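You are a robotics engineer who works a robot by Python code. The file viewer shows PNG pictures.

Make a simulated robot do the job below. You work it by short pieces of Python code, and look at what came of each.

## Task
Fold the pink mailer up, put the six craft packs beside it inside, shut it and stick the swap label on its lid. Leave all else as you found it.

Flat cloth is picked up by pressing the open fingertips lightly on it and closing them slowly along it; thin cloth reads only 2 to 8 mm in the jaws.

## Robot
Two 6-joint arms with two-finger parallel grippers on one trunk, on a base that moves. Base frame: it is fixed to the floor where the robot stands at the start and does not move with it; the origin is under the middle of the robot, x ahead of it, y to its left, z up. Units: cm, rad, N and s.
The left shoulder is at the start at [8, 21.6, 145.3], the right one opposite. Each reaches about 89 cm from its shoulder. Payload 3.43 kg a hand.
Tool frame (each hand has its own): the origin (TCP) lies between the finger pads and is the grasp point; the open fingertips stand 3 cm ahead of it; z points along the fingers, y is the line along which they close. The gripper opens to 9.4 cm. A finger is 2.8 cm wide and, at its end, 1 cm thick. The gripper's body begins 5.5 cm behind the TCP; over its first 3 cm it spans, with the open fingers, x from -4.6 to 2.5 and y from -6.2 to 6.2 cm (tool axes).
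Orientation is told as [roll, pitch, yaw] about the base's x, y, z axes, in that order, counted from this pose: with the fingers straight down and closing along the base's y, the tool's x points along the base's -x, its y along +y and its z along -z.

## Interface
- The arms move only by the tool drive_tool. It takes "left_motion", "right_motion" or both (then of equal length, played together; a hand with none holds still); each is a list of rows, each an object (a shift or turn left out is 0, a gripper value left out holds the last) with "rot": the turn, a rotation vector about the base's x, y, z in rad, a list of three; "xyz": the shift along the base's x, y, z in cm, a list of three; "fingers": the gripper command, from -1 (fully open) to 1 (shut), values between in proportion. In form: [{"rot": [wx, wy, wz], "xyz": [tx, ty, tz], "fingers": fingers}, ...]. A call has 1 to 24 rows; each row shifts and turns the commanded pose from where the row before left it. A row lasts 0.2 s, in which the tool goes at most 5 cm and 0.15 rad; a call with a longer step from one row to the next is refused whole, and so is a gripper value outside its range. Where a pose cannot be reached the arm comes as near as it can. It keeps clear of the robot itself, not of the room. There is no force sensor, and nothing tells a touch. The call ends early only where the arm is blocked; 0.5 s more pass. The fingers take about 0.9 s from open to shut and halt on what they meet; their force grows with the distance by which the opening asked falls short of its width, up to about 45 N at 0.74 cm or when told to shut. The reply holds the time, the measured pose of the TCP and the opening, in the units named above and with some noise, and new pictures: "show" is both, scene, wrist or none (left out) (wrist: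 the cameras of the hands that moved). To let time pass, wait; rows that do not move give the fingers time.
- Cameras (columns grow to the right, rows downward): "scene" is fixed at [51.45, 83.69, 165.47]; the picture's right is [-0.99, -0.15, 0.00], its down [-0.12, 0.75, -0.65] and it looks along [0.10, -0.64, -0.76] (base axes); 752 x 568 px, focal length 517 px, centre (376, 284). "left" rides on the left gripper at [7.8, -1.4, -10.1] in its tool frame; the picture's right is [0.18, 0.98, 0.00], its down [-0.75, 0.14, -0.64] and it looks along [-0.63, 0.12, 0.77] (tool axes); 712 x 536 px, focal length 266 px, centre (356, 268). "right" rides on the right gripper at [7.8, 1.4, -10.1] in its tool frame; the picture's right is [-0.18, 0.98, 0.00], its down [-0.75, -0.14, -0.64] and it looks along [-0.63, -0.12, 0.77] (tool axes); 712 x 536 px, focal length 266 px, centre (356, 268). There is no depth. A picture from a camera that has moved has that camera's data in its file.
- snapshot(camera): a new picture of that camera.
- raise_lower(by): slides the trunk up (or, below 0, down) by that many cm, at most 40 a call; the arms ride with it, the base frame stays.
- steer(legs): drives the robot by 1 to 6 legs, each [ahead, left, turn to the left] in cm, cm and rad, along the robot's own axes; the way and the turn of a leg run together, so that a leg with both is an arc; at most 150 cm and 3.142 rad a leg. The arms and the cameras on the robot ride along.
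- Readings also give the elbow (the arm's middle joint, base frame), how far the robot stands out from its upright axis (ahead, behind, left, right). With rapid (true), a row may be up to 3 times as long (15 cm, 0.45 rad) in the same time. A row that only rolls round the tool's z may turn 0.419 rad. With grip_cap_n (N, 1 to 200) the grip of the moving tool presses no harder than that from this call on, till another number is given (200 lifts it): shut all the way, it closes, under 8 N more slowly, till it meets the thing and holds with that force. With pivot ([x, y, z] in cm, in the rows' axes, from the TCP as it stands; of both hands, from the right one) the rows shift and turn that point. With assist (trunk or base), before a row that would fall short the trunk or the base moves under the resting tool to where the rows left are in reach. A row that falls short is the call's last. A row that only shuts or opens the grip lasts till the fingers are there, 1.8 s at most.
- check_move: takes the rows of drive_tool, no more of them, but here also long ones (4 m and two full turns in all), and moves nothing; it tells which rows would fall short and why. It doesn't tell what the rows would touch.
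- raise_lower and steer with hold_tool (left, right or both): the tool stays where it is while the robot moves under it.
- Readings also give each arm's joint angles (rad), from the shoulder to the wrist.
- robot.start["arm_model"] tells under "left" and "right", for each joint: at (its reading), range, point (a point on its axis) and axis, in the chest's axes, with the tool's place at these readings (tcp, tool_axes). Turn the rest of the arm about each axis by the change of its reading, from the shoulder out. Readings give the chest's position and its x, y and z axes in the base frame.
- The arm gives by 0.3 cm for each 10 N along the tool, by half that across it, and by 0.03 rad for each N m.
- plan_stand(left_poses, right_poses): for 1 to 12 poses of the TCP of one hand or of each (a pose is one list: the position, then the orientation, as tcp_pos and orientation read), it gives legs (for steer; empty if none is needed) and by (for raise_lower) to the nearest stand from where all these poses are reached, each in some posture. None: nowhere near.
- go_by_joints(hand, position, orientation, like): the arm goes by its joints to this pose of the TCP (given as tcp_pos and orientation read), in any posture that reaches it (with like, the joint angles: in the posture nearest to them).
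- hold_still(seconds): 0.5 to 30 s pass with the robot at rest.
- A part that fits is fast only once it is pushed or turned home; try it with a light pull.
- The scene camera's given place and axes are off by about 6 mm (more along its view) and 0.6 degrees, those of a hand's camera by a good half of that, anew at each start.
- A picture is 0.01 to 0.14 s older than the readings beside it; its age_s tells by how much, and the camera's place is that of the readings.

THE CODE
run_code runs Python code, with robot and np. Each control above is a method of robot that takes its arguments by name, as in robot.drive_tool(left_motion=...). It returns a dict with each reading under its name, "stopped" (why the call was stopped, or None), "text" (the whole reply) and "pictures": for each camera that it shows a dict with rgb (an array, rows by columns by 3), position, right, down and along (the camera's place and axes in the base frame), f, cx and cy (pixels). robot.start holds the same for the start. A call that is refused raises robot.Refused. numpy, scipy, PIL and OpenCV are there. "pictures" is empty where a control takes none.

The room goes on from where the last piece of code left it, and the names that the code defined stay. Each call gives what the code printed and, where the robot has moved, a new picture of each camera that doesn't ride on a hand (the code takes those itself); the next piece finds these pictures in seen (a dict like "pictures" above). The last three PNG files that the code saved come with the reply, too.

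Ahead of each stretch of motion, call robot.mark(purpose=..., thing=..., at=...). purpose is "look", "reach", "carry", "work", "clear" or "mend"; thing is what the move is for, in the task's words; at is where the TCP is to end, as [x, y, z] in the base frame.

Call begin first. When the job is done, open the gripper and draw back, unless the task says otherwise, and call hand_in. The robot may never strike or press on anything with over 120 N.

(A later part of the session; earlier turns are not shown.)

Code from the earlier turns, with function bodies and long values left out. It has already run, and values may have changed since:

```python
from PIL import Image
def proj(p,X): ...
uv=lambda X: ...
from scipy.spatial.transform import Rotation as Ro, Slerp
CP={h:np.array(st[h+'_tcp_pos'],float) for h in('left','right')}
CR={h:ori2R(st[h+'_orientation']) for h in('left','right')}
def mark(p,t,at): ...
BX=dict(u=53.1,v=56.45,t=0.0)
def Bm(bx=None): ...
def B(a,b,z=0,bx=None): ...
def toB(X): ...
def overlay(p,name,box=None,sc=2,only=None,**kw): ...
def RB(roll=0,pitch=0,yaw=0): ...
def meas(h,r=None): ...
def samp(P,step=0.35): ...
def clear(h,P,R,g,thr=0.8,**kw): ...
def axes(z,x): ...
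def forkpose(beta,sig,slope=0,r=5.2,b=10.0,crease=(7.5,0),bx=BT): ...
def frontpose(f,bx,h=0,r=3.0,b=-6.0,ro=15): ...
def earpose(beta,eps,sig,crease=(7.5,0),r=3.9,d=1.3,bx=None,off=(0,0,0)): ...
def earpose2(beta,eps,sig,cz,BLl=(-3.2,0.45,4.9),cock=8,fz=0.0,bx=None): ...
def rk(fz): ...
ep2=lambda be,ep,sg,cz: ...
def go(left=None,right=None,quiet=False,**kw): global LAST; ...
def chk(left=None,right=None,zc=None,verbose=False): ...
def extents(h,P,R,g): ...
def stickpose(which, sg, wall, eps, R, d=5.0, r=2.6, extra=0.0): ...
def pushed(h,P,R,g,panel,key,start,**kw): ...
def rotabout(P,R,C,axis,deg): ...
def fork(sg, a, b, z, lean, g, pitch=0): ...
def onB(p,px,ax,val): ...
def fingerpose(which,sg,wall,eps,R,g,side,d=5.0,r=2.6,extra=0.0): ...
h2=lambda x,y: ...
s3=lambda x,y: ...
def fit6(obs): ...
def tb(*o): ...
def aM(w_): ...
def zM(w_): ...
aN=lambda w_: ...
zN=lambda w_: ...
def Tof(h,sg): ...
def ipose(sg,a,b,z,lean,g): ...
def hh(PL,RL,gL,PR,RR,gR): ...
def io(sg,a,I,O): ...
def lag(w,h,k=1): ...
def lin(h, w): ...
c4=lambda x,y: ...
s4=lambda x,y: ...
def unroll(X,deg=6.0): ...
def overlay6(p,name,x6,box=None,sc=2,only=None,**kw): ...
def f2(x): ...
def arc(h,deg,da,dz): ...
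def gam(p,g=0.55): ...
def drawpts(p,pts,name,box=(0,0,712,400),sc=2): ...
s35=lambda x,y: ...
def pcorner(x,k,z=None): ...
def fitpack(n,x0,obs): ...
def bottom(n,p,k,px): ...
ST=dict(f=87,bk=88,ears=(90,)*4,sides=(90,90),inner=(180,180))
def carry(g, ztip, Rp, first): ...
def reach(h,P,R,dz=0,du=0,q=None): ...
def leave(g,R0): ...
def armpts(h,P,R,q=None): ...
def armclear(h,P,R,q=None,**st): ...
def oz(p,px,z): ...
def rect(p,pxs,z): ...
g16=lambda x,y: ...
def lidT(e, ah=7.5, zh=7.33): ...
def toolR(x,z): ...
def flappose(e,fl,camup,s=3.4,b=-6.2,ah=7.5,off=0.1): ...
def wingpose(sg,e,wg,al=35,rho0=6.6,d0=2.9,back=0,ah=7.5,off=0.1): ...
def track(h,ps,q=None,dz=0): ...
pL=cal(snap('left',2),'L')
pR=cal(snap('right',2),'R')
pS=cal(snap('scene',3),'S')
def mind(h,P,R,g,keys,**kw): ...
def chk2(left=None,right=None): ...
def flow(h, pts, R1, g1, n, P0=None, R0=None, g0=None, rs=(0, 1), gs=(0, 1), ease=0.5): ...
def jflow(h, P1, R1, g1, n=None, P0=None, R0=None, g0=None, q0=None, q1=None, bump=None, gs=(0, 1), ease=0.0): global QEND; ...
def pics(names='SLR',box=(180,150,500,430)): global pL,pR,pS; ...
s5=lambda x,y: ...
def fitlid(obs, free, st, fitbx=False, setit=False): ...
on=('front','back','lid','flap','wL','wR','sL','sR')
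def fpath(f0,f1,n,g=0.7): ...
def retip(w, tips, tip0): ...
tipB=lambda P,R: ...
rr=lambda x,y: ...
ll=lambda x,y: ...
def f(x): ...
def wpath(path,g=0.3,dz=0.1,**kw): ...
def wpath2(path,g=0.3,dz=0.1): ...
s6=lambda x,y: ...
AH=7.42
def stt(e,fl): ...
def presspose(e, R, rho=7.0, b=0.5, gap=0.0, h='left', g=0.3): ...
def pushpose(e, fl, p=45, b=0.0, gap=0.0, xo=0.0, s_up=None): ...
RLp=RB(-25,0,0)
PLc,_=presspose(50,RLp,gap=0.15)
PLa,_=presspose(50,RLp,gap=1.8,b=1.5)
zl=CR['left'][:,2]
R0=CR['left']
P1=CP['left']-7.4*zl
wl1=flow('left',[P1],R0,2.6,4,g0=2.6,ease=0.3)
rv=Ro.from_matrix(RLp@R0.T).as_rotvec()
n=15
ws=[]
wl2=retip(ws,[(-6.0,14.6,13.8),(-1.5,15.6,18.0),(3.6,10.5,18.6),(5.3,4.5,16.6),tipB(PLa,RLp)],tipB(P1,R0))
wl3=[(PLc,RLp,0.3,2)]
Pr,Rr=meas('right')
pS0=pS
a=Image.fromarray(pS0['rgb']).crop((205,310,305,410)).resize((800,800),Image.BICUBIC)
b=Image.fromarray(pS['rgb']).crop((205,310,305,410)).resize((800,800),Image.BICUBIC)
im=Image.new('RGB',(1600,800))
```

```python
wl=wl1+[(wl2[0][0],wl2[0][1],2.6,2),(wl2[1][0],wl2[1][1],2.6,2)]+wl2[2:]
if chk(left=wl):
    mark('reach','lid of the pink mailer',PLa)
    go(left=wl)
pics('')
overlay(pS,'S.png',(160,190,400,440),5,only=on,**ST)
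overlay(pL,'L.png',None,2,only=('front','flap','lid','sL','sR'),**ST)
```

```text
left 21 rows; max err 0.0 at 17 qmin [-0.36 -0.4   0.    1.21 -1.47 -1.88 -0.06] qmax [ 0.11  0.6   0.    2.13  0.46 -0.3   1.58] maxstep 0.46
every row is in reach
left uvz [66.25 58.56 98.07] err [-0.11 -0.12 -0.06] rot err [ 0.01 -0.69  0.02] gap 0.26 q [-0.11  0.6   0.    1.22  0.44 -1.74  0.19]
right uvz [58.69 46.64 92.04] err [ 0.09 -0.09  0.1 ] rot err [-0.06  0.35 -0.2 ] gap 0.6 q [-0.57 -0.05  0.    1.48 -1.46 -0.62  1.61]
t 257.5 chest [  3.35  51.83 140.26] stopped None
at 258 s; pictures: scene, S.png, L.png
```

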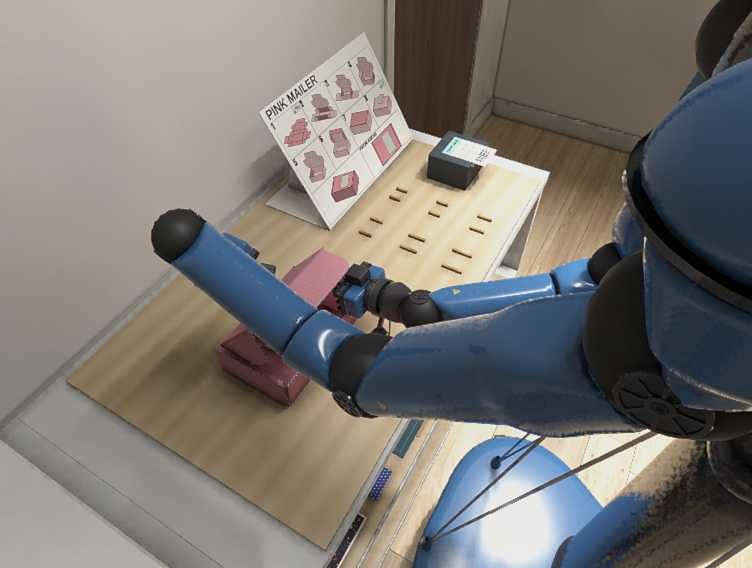

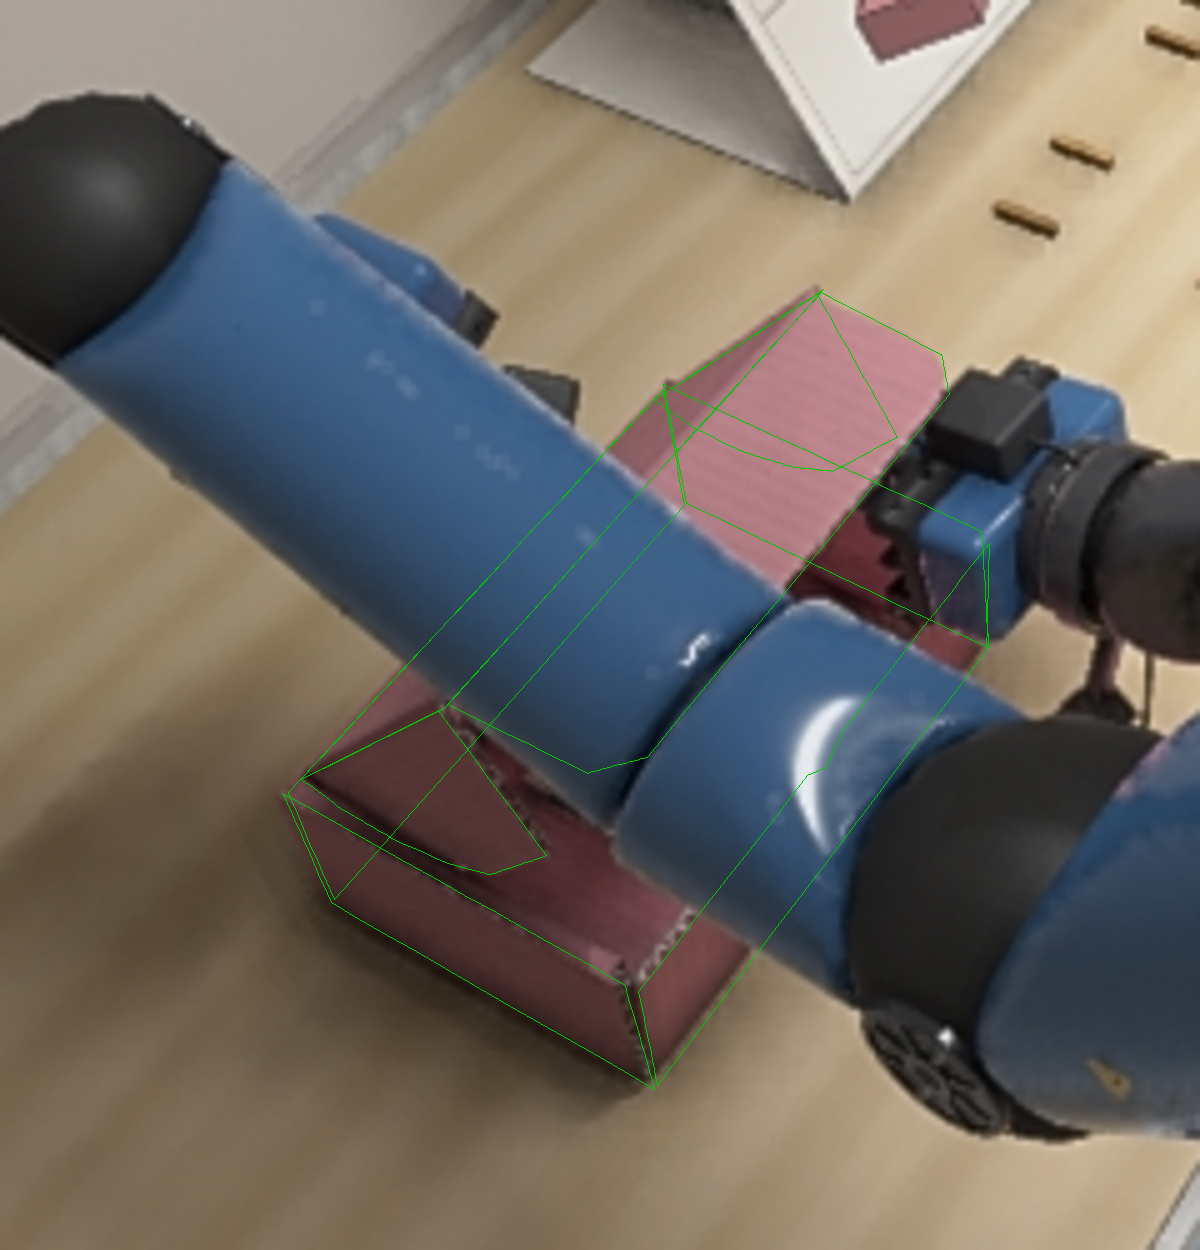

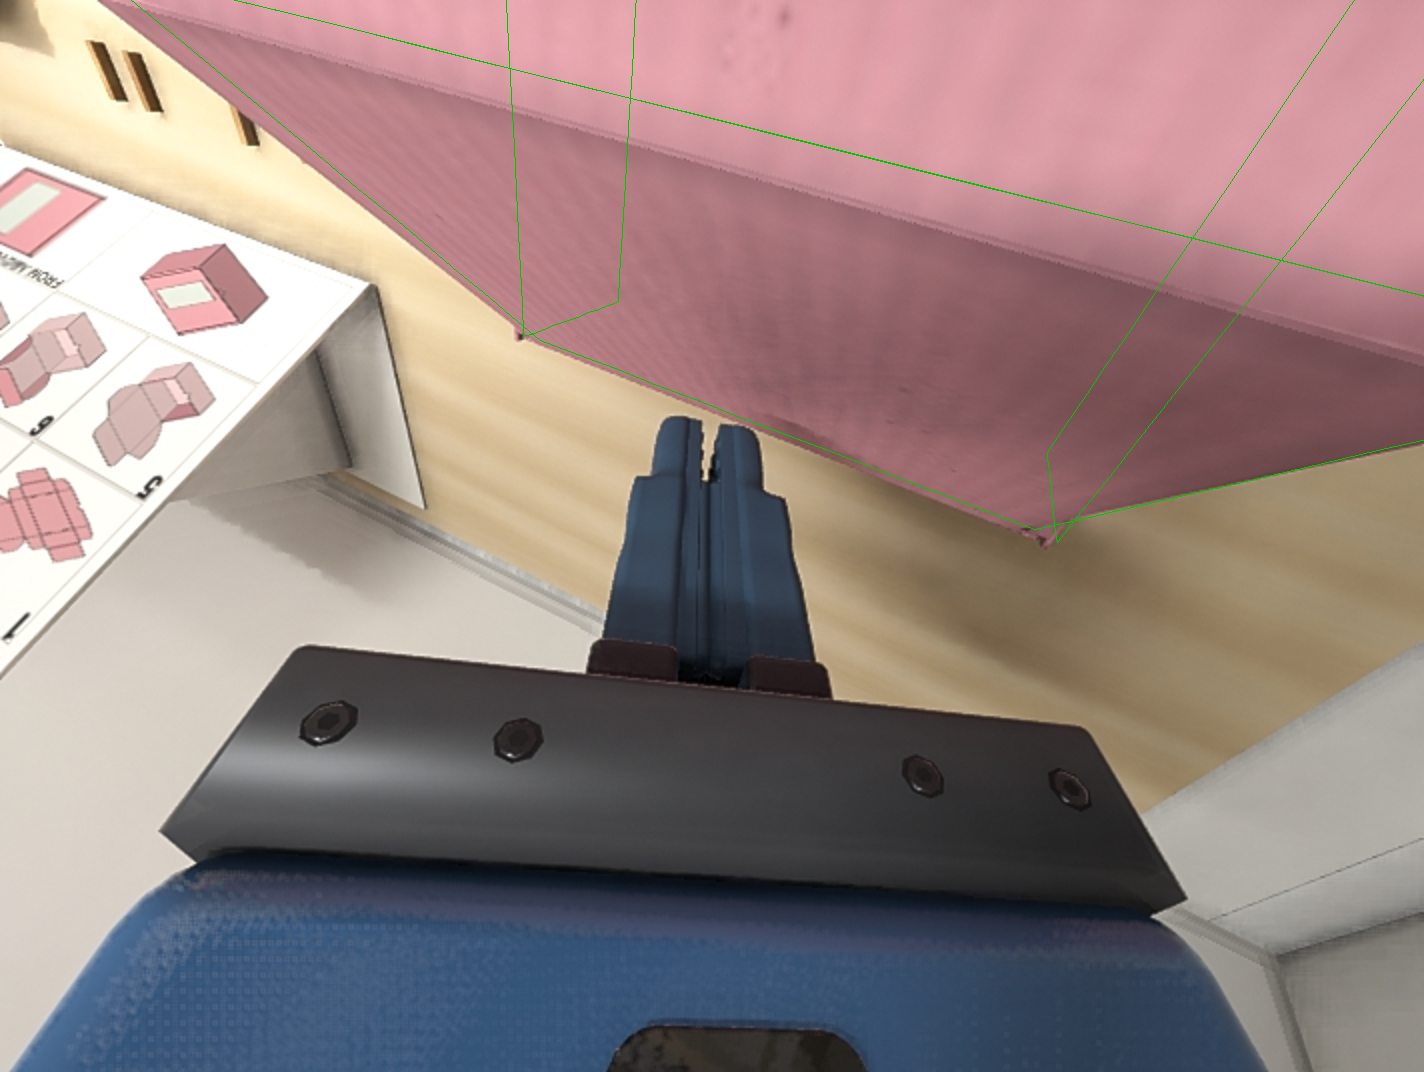

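```python
def linedist(p,Xa,Xb,px):
    a,b=proj(p,Xa),proj(p,Xb);d=(b-a)/np.linalg.norm(b-a);return float(np.cross(d,np.array(px)-a))
import warnings;warnings.filterwarnings('ignore')
for dd in (0.15,0.3):
  for e in (50,51,52,53):
    o,r_,d=lidT(e,AH);X=o+14.5*r_-dd*d
    print(dd,e,[round(linedist(pL,B(*(X+[0,-5,0])),B(*(X+[0,5,0])),h2(*px)),1) for px in ((400,89),(700,168),(1300,331))])
print([oz(pL,h2(*px),7.45) for px in ((517,338),(1046,546))])
Image.fromarray(pL['rgb']).crop((30,0,712,300)).resize((1364,600),Image.BICUBIC).save('L.png')
overlay(pR,'R.png',None,2,only=('front','flap','lid'),**ST)
```

```text
0.15 50 [18.8, 20.2, 25.2]
0.15 51 [9.5, 9.2, 11.2]
0.15 52 [-0.0, -1.8, -3.0]
0.15 53 [-9.6, -13.0, -17.3]
0.3 50 [13.4, 13.8, 17.0]
0.3 51 [3.9, 2.8, 2.9]
0.3 52 [-5.6, -8.4, -11.4]
0.3 53 [-15.2, -19.5, -25.7]
[array([111.62, -27.66,   7.45]), array([113.13,  95.52,   7.45])]
at 258 s; pictures: L.png, R.png
```

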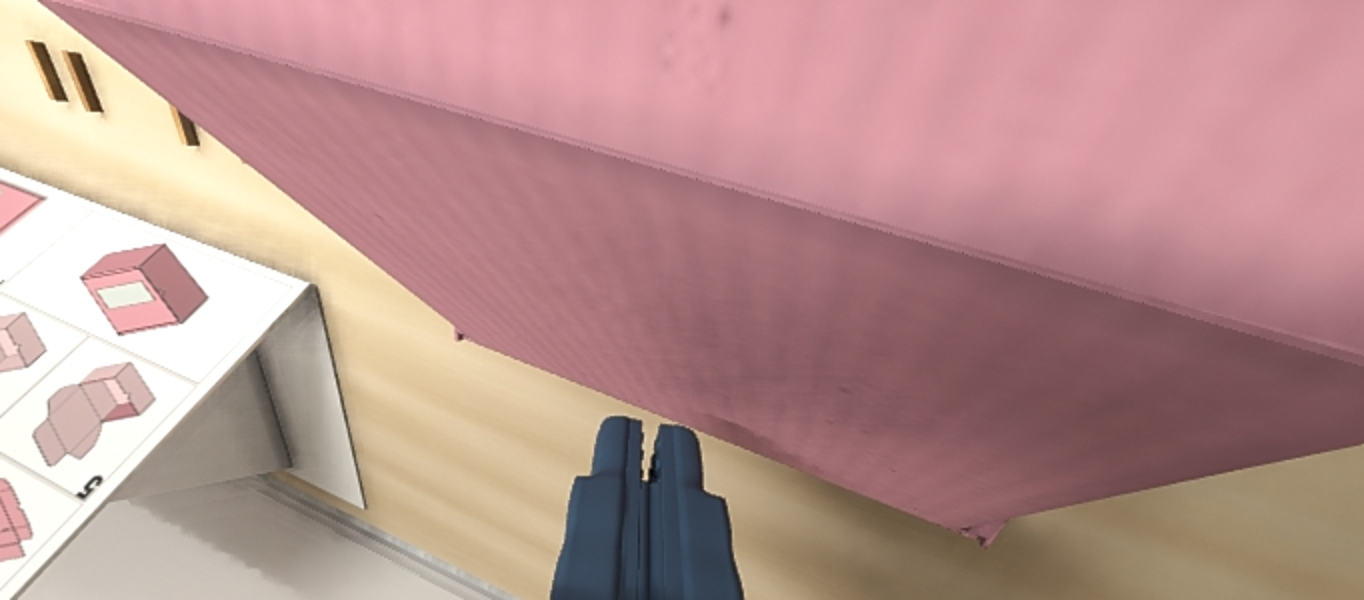

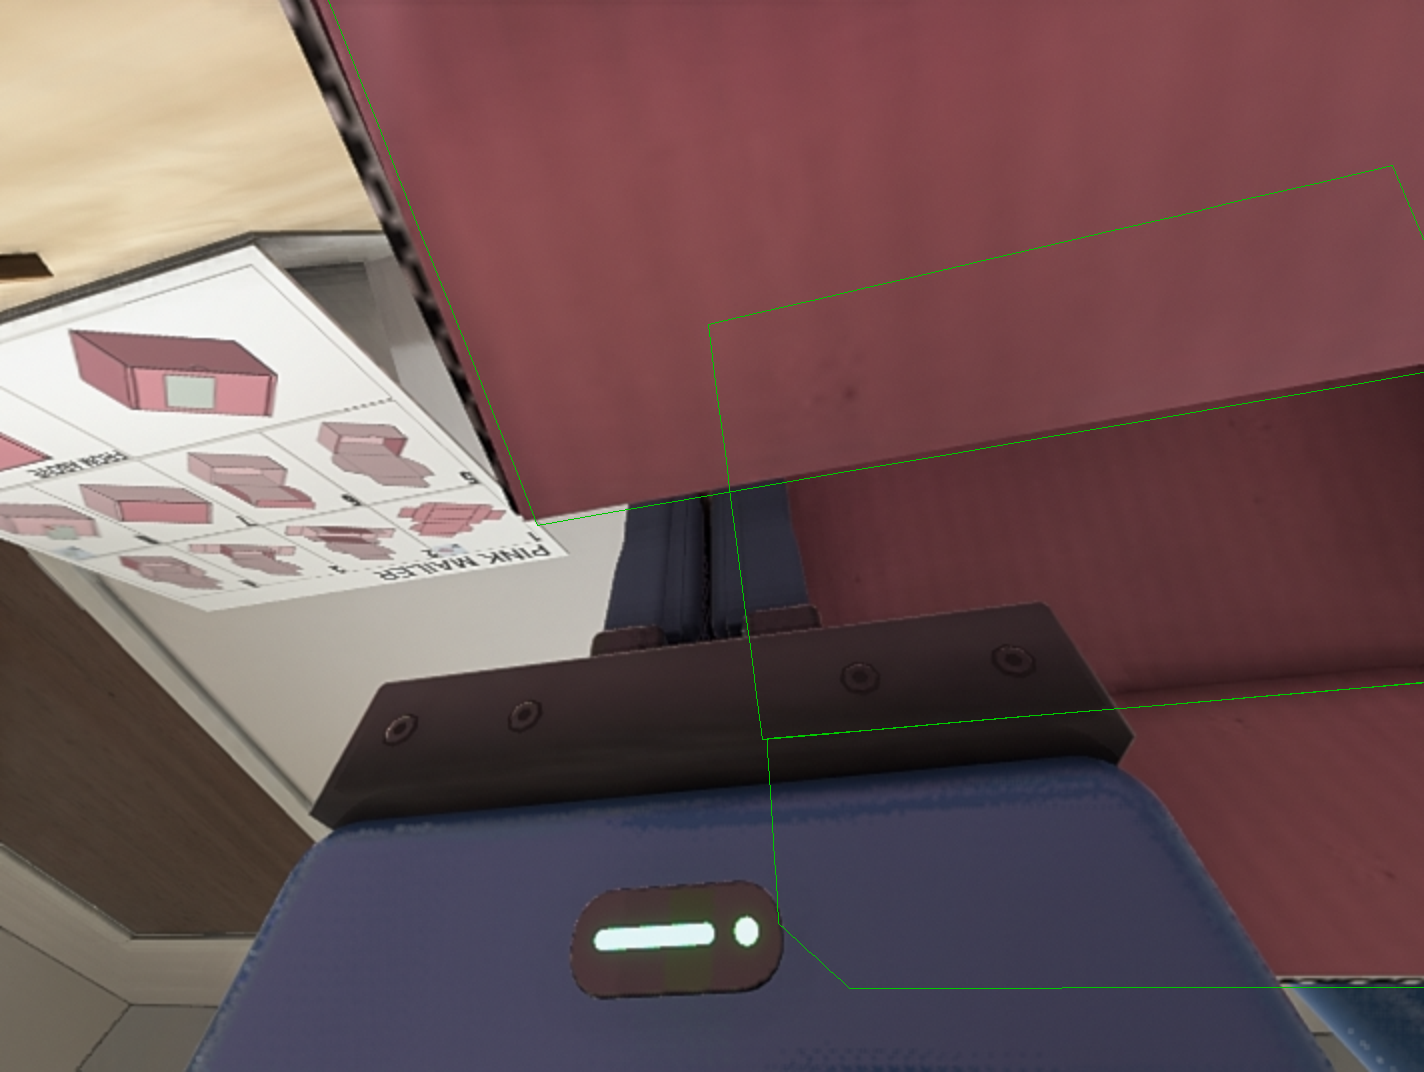

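```python
PLc,_=presspose(50,RLp,gap=0.25)
mark('reach','lid of the pink mailer',PLc)
go(left=[(PLc,RLp,0.3,2)])
pics('');pS0,pR0,pL0=pS,pR,pL
mark('clear','right wing of the pink mailer lid',CP['right'])
go(right=[(None,None,2.6,1)])
pics('')
def side(a,b,box,sc,name):
    w_,h_=int((box[2]-box[0])*sc),int((box[3]-box[1])*sc);im=Image.new('RGB',(2*w_,h_))
    for i,p in enumerate((a,b)): im.paste(Image.fromarray(p['rgb']).crop(box).resize((w_,h_),Image.BICUBIC),(i*w_,0))
    im.save(name)
side(pS0,pS,(205,235,375,415),4.5,'S.png');side(pR0,pR,(0,0,712,536),1.2,'R.png');side(pL0,pL,(0,0,712,536),1.2,'L.png')
```

```text
left uvz [64.98 57.67 97.23] err [-0.18 -0.03  0.1 ] rot err [-0.1  -0.74 -0.04] gap 0.28 q [-0.12  0.56  0.    1.26  0.44 -1.74  0.21]
right uvz [58.64 46.6  91.98] err [ 0.04 -0.13  0.04] rot err [ 0.07  0.37 -0.21] gap 0.6 q [-0.57 -0.06  0.    1.48 -1.46 -0.62  1.61]
t 258.3 chest [  3.35  51.83 140.26] stopped None
left uvz [64.94 57.63 97.21] err [-0.22 -0.07  0.08] rot err [-0.16 -0.8   0.02] gap 0.28 q [-0.12  0.56  0.    1.26  0.44 -1.74  0.21]
right uvz [58.66 46.62 92.02] err [ 0.06 -0.11  0.08] rot err [0.05 0.19 0.13] gap 2.63 q [-0.57 -0.06  0.    1.48 -1.46 -0.61  1.61]
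t 259.2 chest [  3.34  51.84 140.26] stopped None
at 259 s; pictures: scene, S.png, R.png, L.png
```

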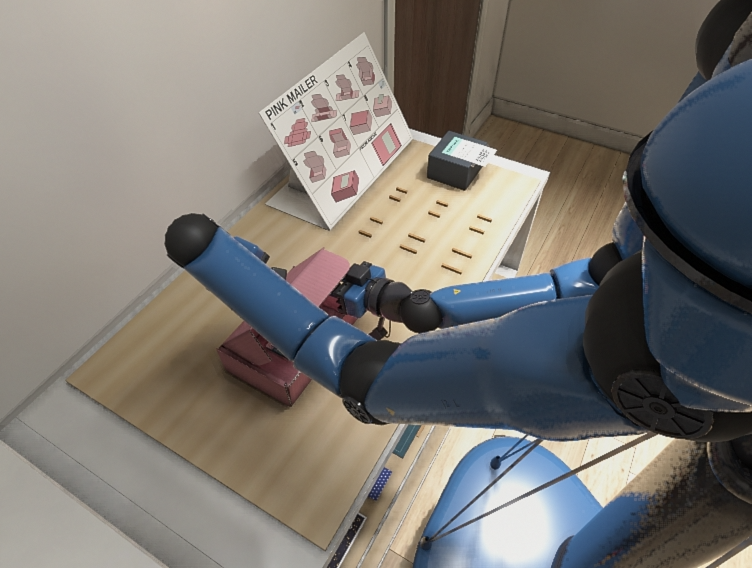

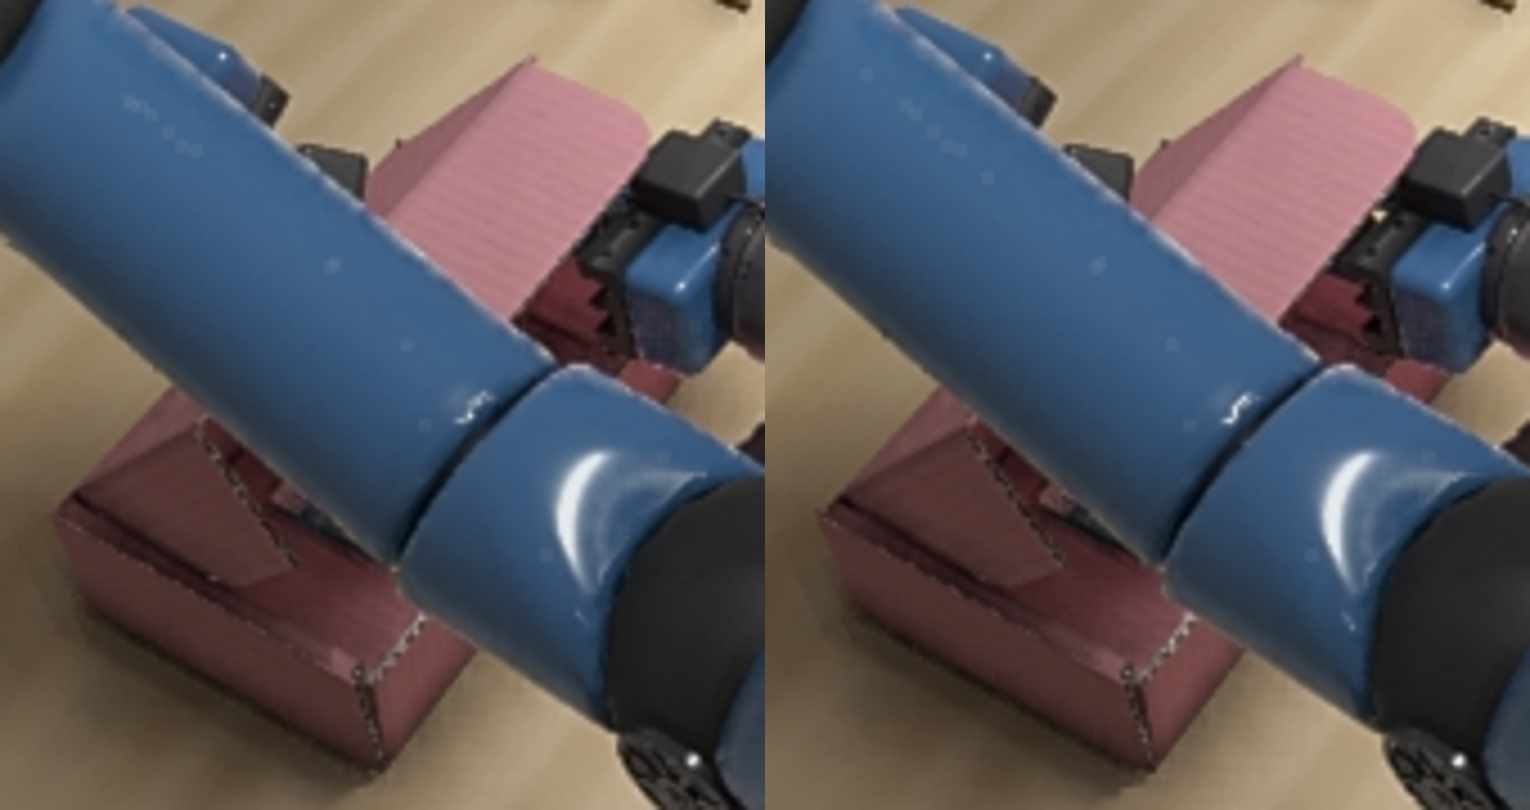

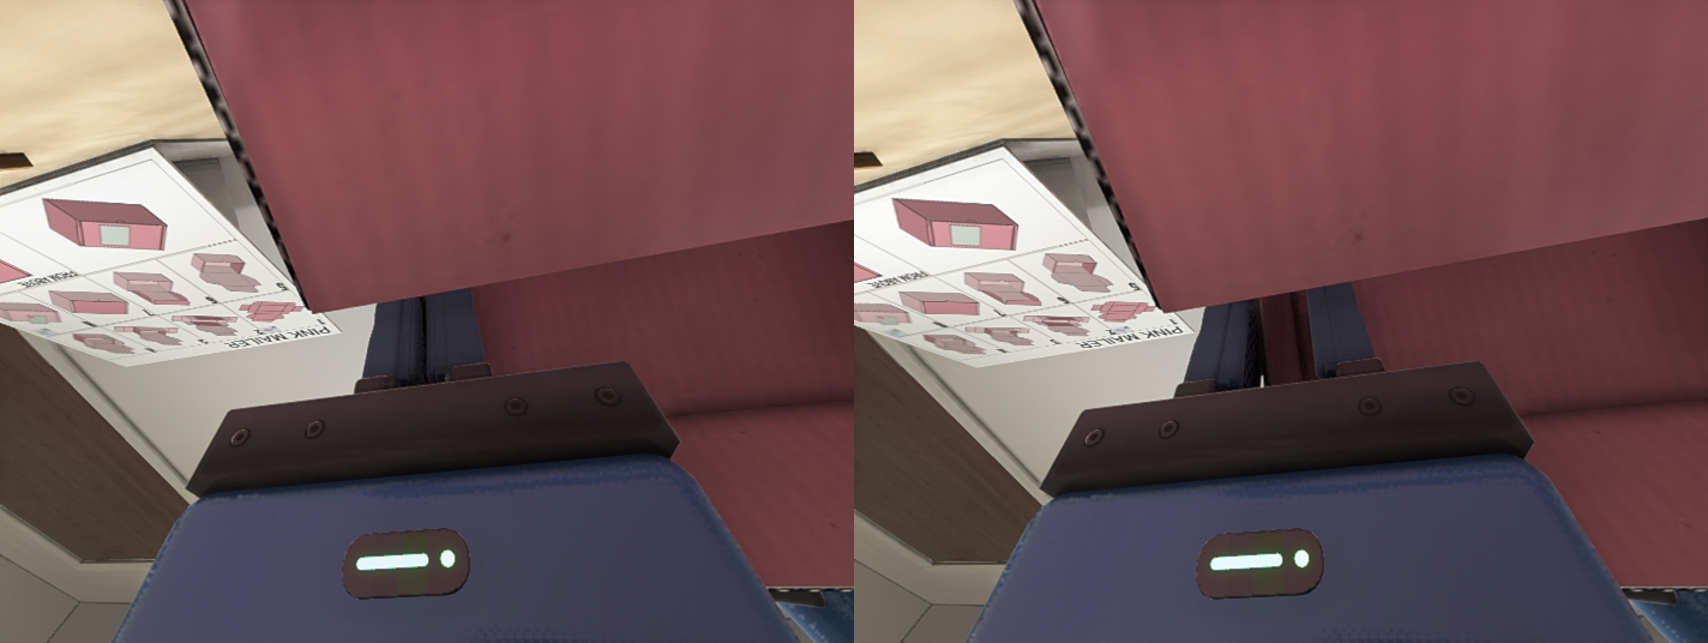

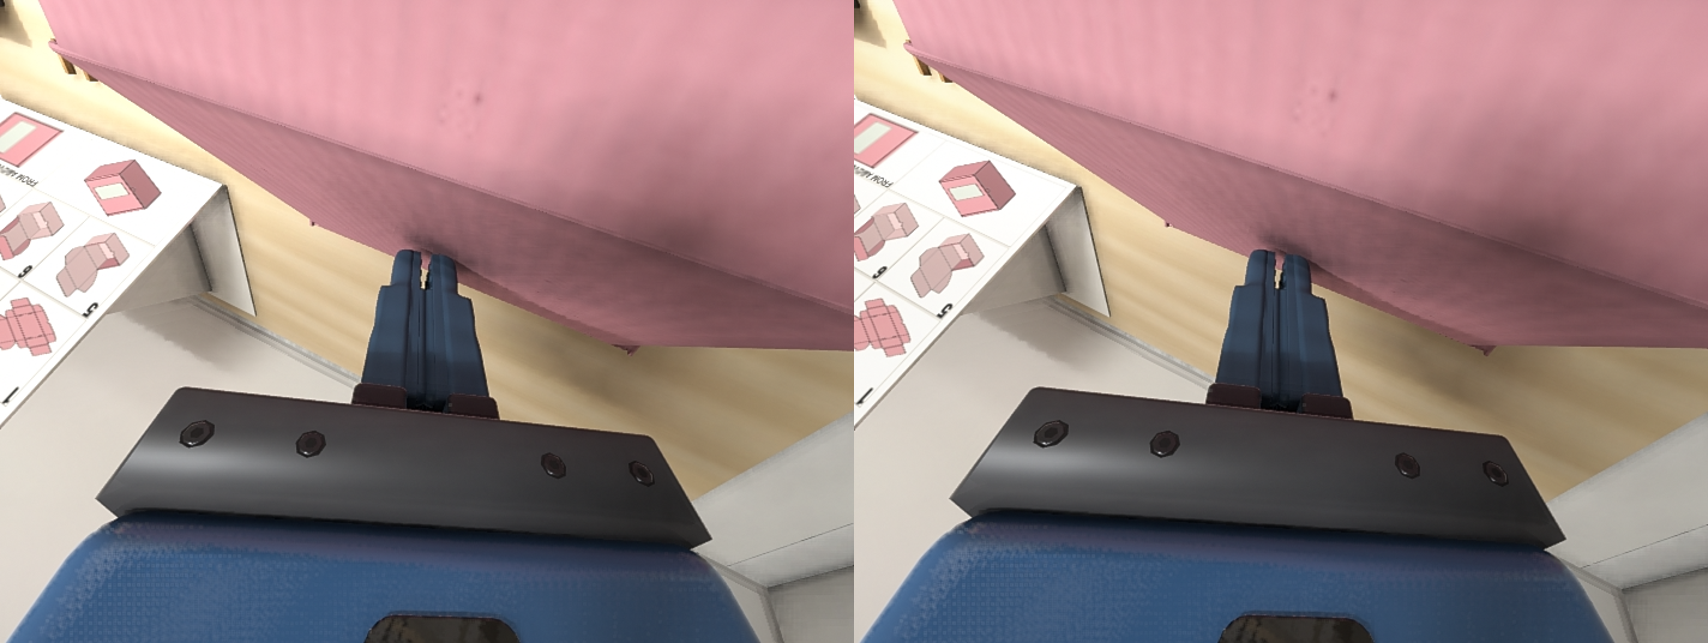

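```python
obs=[(pS,'sL',2,(205+(820-765)/4.5+0.6,235+512/4.5-0.3)),(pS,'flap',0,(205+(1303-765)/4.5,235+66/4.5)),(pS,'sR',2,(205+(1168-765)/4.5,235+143/4.5+0.8)),(pS,'sL',0,(205+(1148-765)/4.5,235+768/4.5)),(pS,'front',5,(205+(1135-765)/4.5,235+682/4.5)),
     (pL,'sR',2,((1167-854)/1.2,223/1.2)),(pL,'sL',2,((1490-854)/1.2,351/1.2)),(pR,'front',1,((1160-854)/1.2,312/1.2))]
st=fitlid(obs,['lid'],ST,fitbx=True)
overlay(pS,'S.png',(160,190,400,440),5,only=on,**ST)
zr=CR['right'][:,2];R0=CR['right'];P1=CP['right']-7.3*zr
wr1=flow('right',[P1],R0,2.6,4,g0=2.6,ease=0.3)
PRa,RRp=pushpose(47,52,gap=2.2)
rv=Ro.from_matrix(RRp@R0.T).as_rotvec();n=8;ws=[]
for i in range(1,n+1): ws.append((None,Ro.from_rotvec(rv*min(1,i/6)).as_matrix()@R0,float(np.interp(i,[0,2,6],[2.6,2.6,0.3])),1))
wr2=retip(ws,[(-9.4,-8.3,12.6),(-11.6,-4.6,15.5),(-11.4,-1.4,18.2),tipB(PRa,RRp)],tipB(P1,R0))
for i,(P,R,g,n_) in enumerate(wr1+wr2): print(i,tipB(P,R).round(1),round(g,1),clear('right',P,R,g,1.8,**stt(50 if i<5 else 47,52)),hh(CP['left'],RLp,0.3,P,R,g),uv(P-20.5*R[:,2]).round(0))
chk(right=wr1+wr2,verbose=True)
```

```text
{'lid': np.float64(40.33), 'u': np.float64(60.53), 'v': np.float64(56.47), 't': np.float64(0.4)} res [ 0.9  0.1  1.7 -1.4 -1.3 -1.3  3.8  1.1  3.7  0.6 -0.8  2.7 -0.5  0.5  0.6  0.9]
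0 [ -0.6 -10.1  10.6] 2.6 ['flap-bbox 1.2', 'wR-f+1 1.5', 'wR-f-1 0.9', 'sR-f-1 1.7'] 7.7 [37. 48. 96.]
1 [ -2.6 -10.   11. ] 2.6 ['wR-f+1 1.6', 'wR-f-1 0.9'] 8.6 [35. 48. 96.]
2 [ -4.6 -10.   11.3] 2.6 ['wR-f+1 1.7', 'wR-f-1 0.9'] 9.9 [33. 48. 97.]
3 [-6.2 -9.9 11.6] 2.6 [] 11.1 [31. 48. 97.]
4 [-8.  -9.2 12. ] 2.6 [] 12.0 [ 30.  49. 100.]
5 [-9.4 -8.3 12.6] 2.6 [] 12.9 [ 29.  49. 102.]
6 [-10.5  -7.1  13.5] 2.0 [] 12.9 [ 29.  50. 105.]
7 [-11.3  -5.7  14.6] 1.4 [] 11.8 [ 30.  52. 109.]
8 [-11.7  -4.2  15.8] 0.9 [] 10.4 [ 31.  53. 112.]
9 [-11.8  -2.8  17.1] 0.3 [] 9.0 [ 32.  54. 115.]
10 [-11.4  -1.4  18.2] 0.3 [] 7.7 [ 33.  56. 116.]
11 [-10.4   0.   19.1] 0.3 [] 6.3 [ 34.  57. 117.]
right 12 rows; max err 0.0 at 0 qmin [-0.88 -0.26  0.    1.53 -1.46 -1.53  0.74] qmax [-0.61  0.05  0.    2.09 -0.57 -0.65  1.61] maxstep 0.21
[[-0.61 -0.1   0.    1.53 -1.46 -0.65  1.61  0.  ]
 [-0.65 -0.14  0.    1.59 -1.45 -0.69  1.6   0.  ]
 [-0.69 -0.19  0.    1.64 -1.44 -0.73  1.6   0.  ]
 [-0.73 -0.22  0.    1.68 -1.44 -0.77  1.6   0.  ]
 [-0.78 -0.25  0.    1.79 -1.22 -0.84  1.39  0.  ]
 [-0.82 -0.26  0.    1.88 -1.04 -0.94  1.22  0.  ]
 [-0.84 -0.24  0.    1.96 -0.89 -1.05  1.07  0.  ]
 [-0.86 -0.2   0.    2.03 -0.77 -1.19  0.94  0.  ]
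 [-0.86 -0.13  0.    2.07 -0.66 -1.33  0.84  0.  ]
 [-0.86 -0.05  0.    2.09 -0.57 -1.47  0.75  0.  ]
 [-0.87 -0.    0.    2.07 -0.58 -1.51  0.74  0.  ]
 [-0.88  0.05  0.    2.04 -0.58 -1.53  0.74  0.  ]]
every row is in reach
at 259 s; pictures: scene, S.png
```

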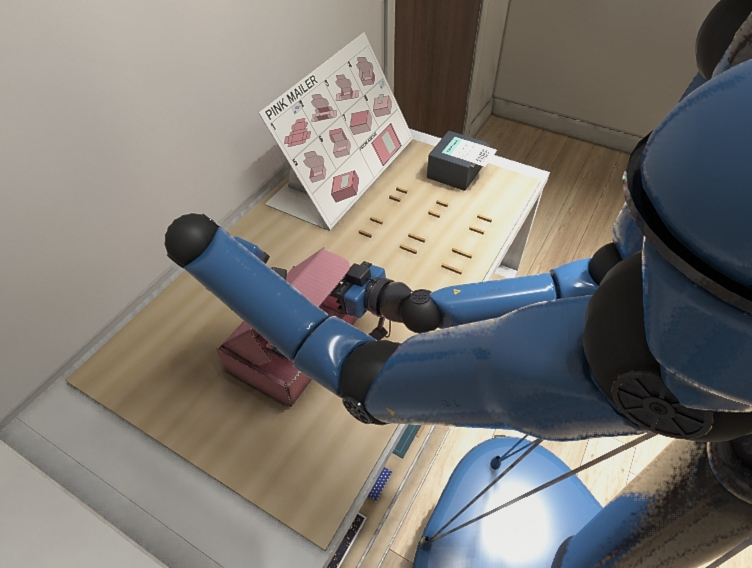

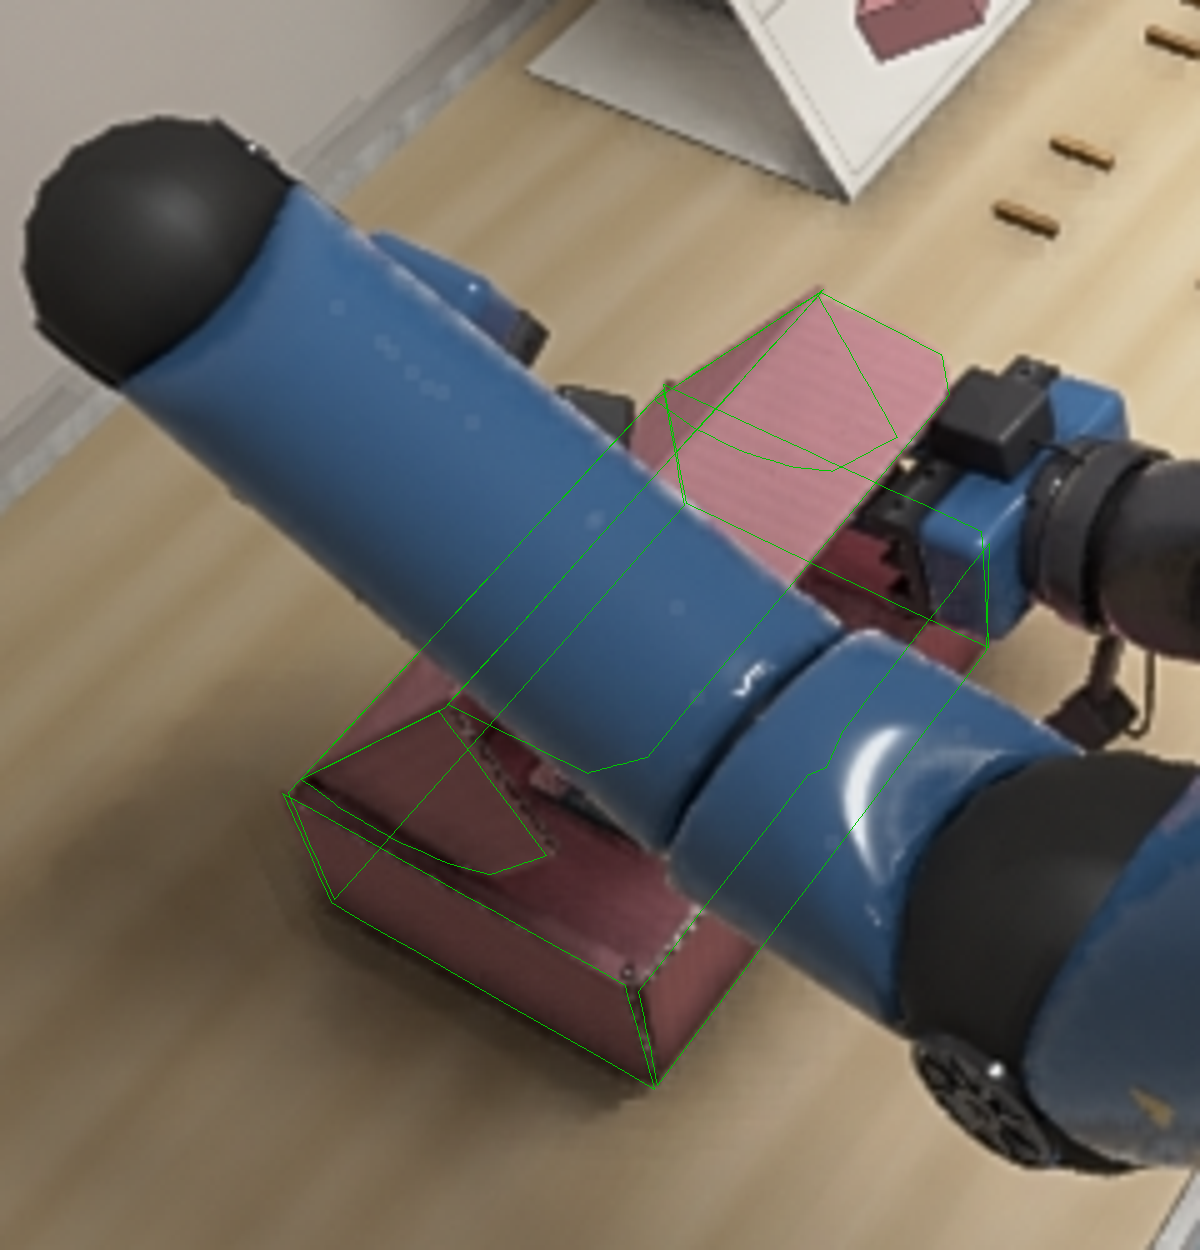

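```python
BX.update(u=60.6,v=56.55,t=0.1)
PRa,RRp=pushpose(46,52,gap=2.2)
rv=Ro.from_matrix(RRp@R0.T).as_rotvec();n=8;ws=[]
for i in range(1,n+1): ws.append((None,Ro.from_rotvec(rv*min(1,i/6)).as_matrix()@R0,float(np.interp(i,[0,2,6],[2.6,2.6,0.3])),1))
wr2=retip(ws,[(-9.5,-8.2,12.6),(-11.8,-4.6,15.4),(-11.6,-1.4,18.0),tipB(PRa,RRp)],tipB(P1,R0))
LP=lambda e,**k:(presspose(e,RLp,gap=0.3,b=0.7,**k)[0],RLp,0.3,1)
print(toB(LP(50)[0]).round(2),toB(CP['left']).round(2))
wl=[(None,None,None,5)]+[LP(e) for e in (49,48,47,46)]
if chk(left=wl,right=wr1+wr2):
    mark('reach','front flap of the pink mailer',PRa)
    go(left=wl,right=wr1+wr2)
pics('')
st=stt(46,52)
overlay(pS,'S.png',(160,190,400,440),5,only=on,**st)
overlay(pR,'R.png',None,2,only=on,**st);overlay(pL,'L.png',None,2,only=('flap','lid','sL','sR'),**st)
```

```text
[ 4.52  1.14 16.08] [ 4.57  1.14 16.05]
left 12 rows; max err 0.0 at 0 qmin [-0.13  0.55  0.    1.25  0.44 -1.74  0.21] qmax [-0.13  0.57  0.    1.26  0.44 -1.74  0.21] maxstep 0.01
right 12 rows; max err 0.0 at 0 qmin [-0.87 -0.26  0.    1.53 -1.46 -1.52  0.73] qmax [-0.61  0.03  0.    2.1  -0.56 -0.65  1.61] maxstep 0.21
every row is in reach
left uvz [64.7  57.74 96.97] err [-0.03  0.05  0.11] rot err [-0.16 -0.8  -0.04] gap 0.28 q [-0.12  0.55  0.    1.28  0.44 -1.74  0.21]
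right uvz [ 48.05  56.5  102.16] err [ 0.16 -0.02  0.16] rot err [0.08 0.25 0.01] gap 0.34 q [-0.87  0.04  0.    2.05 -0.57 -1.52  0.73]
t 262.3 chest [  3.17  51.77 140.33] stopped None
at 262 s; pictures: scene, S.png, R.png, L.png
```

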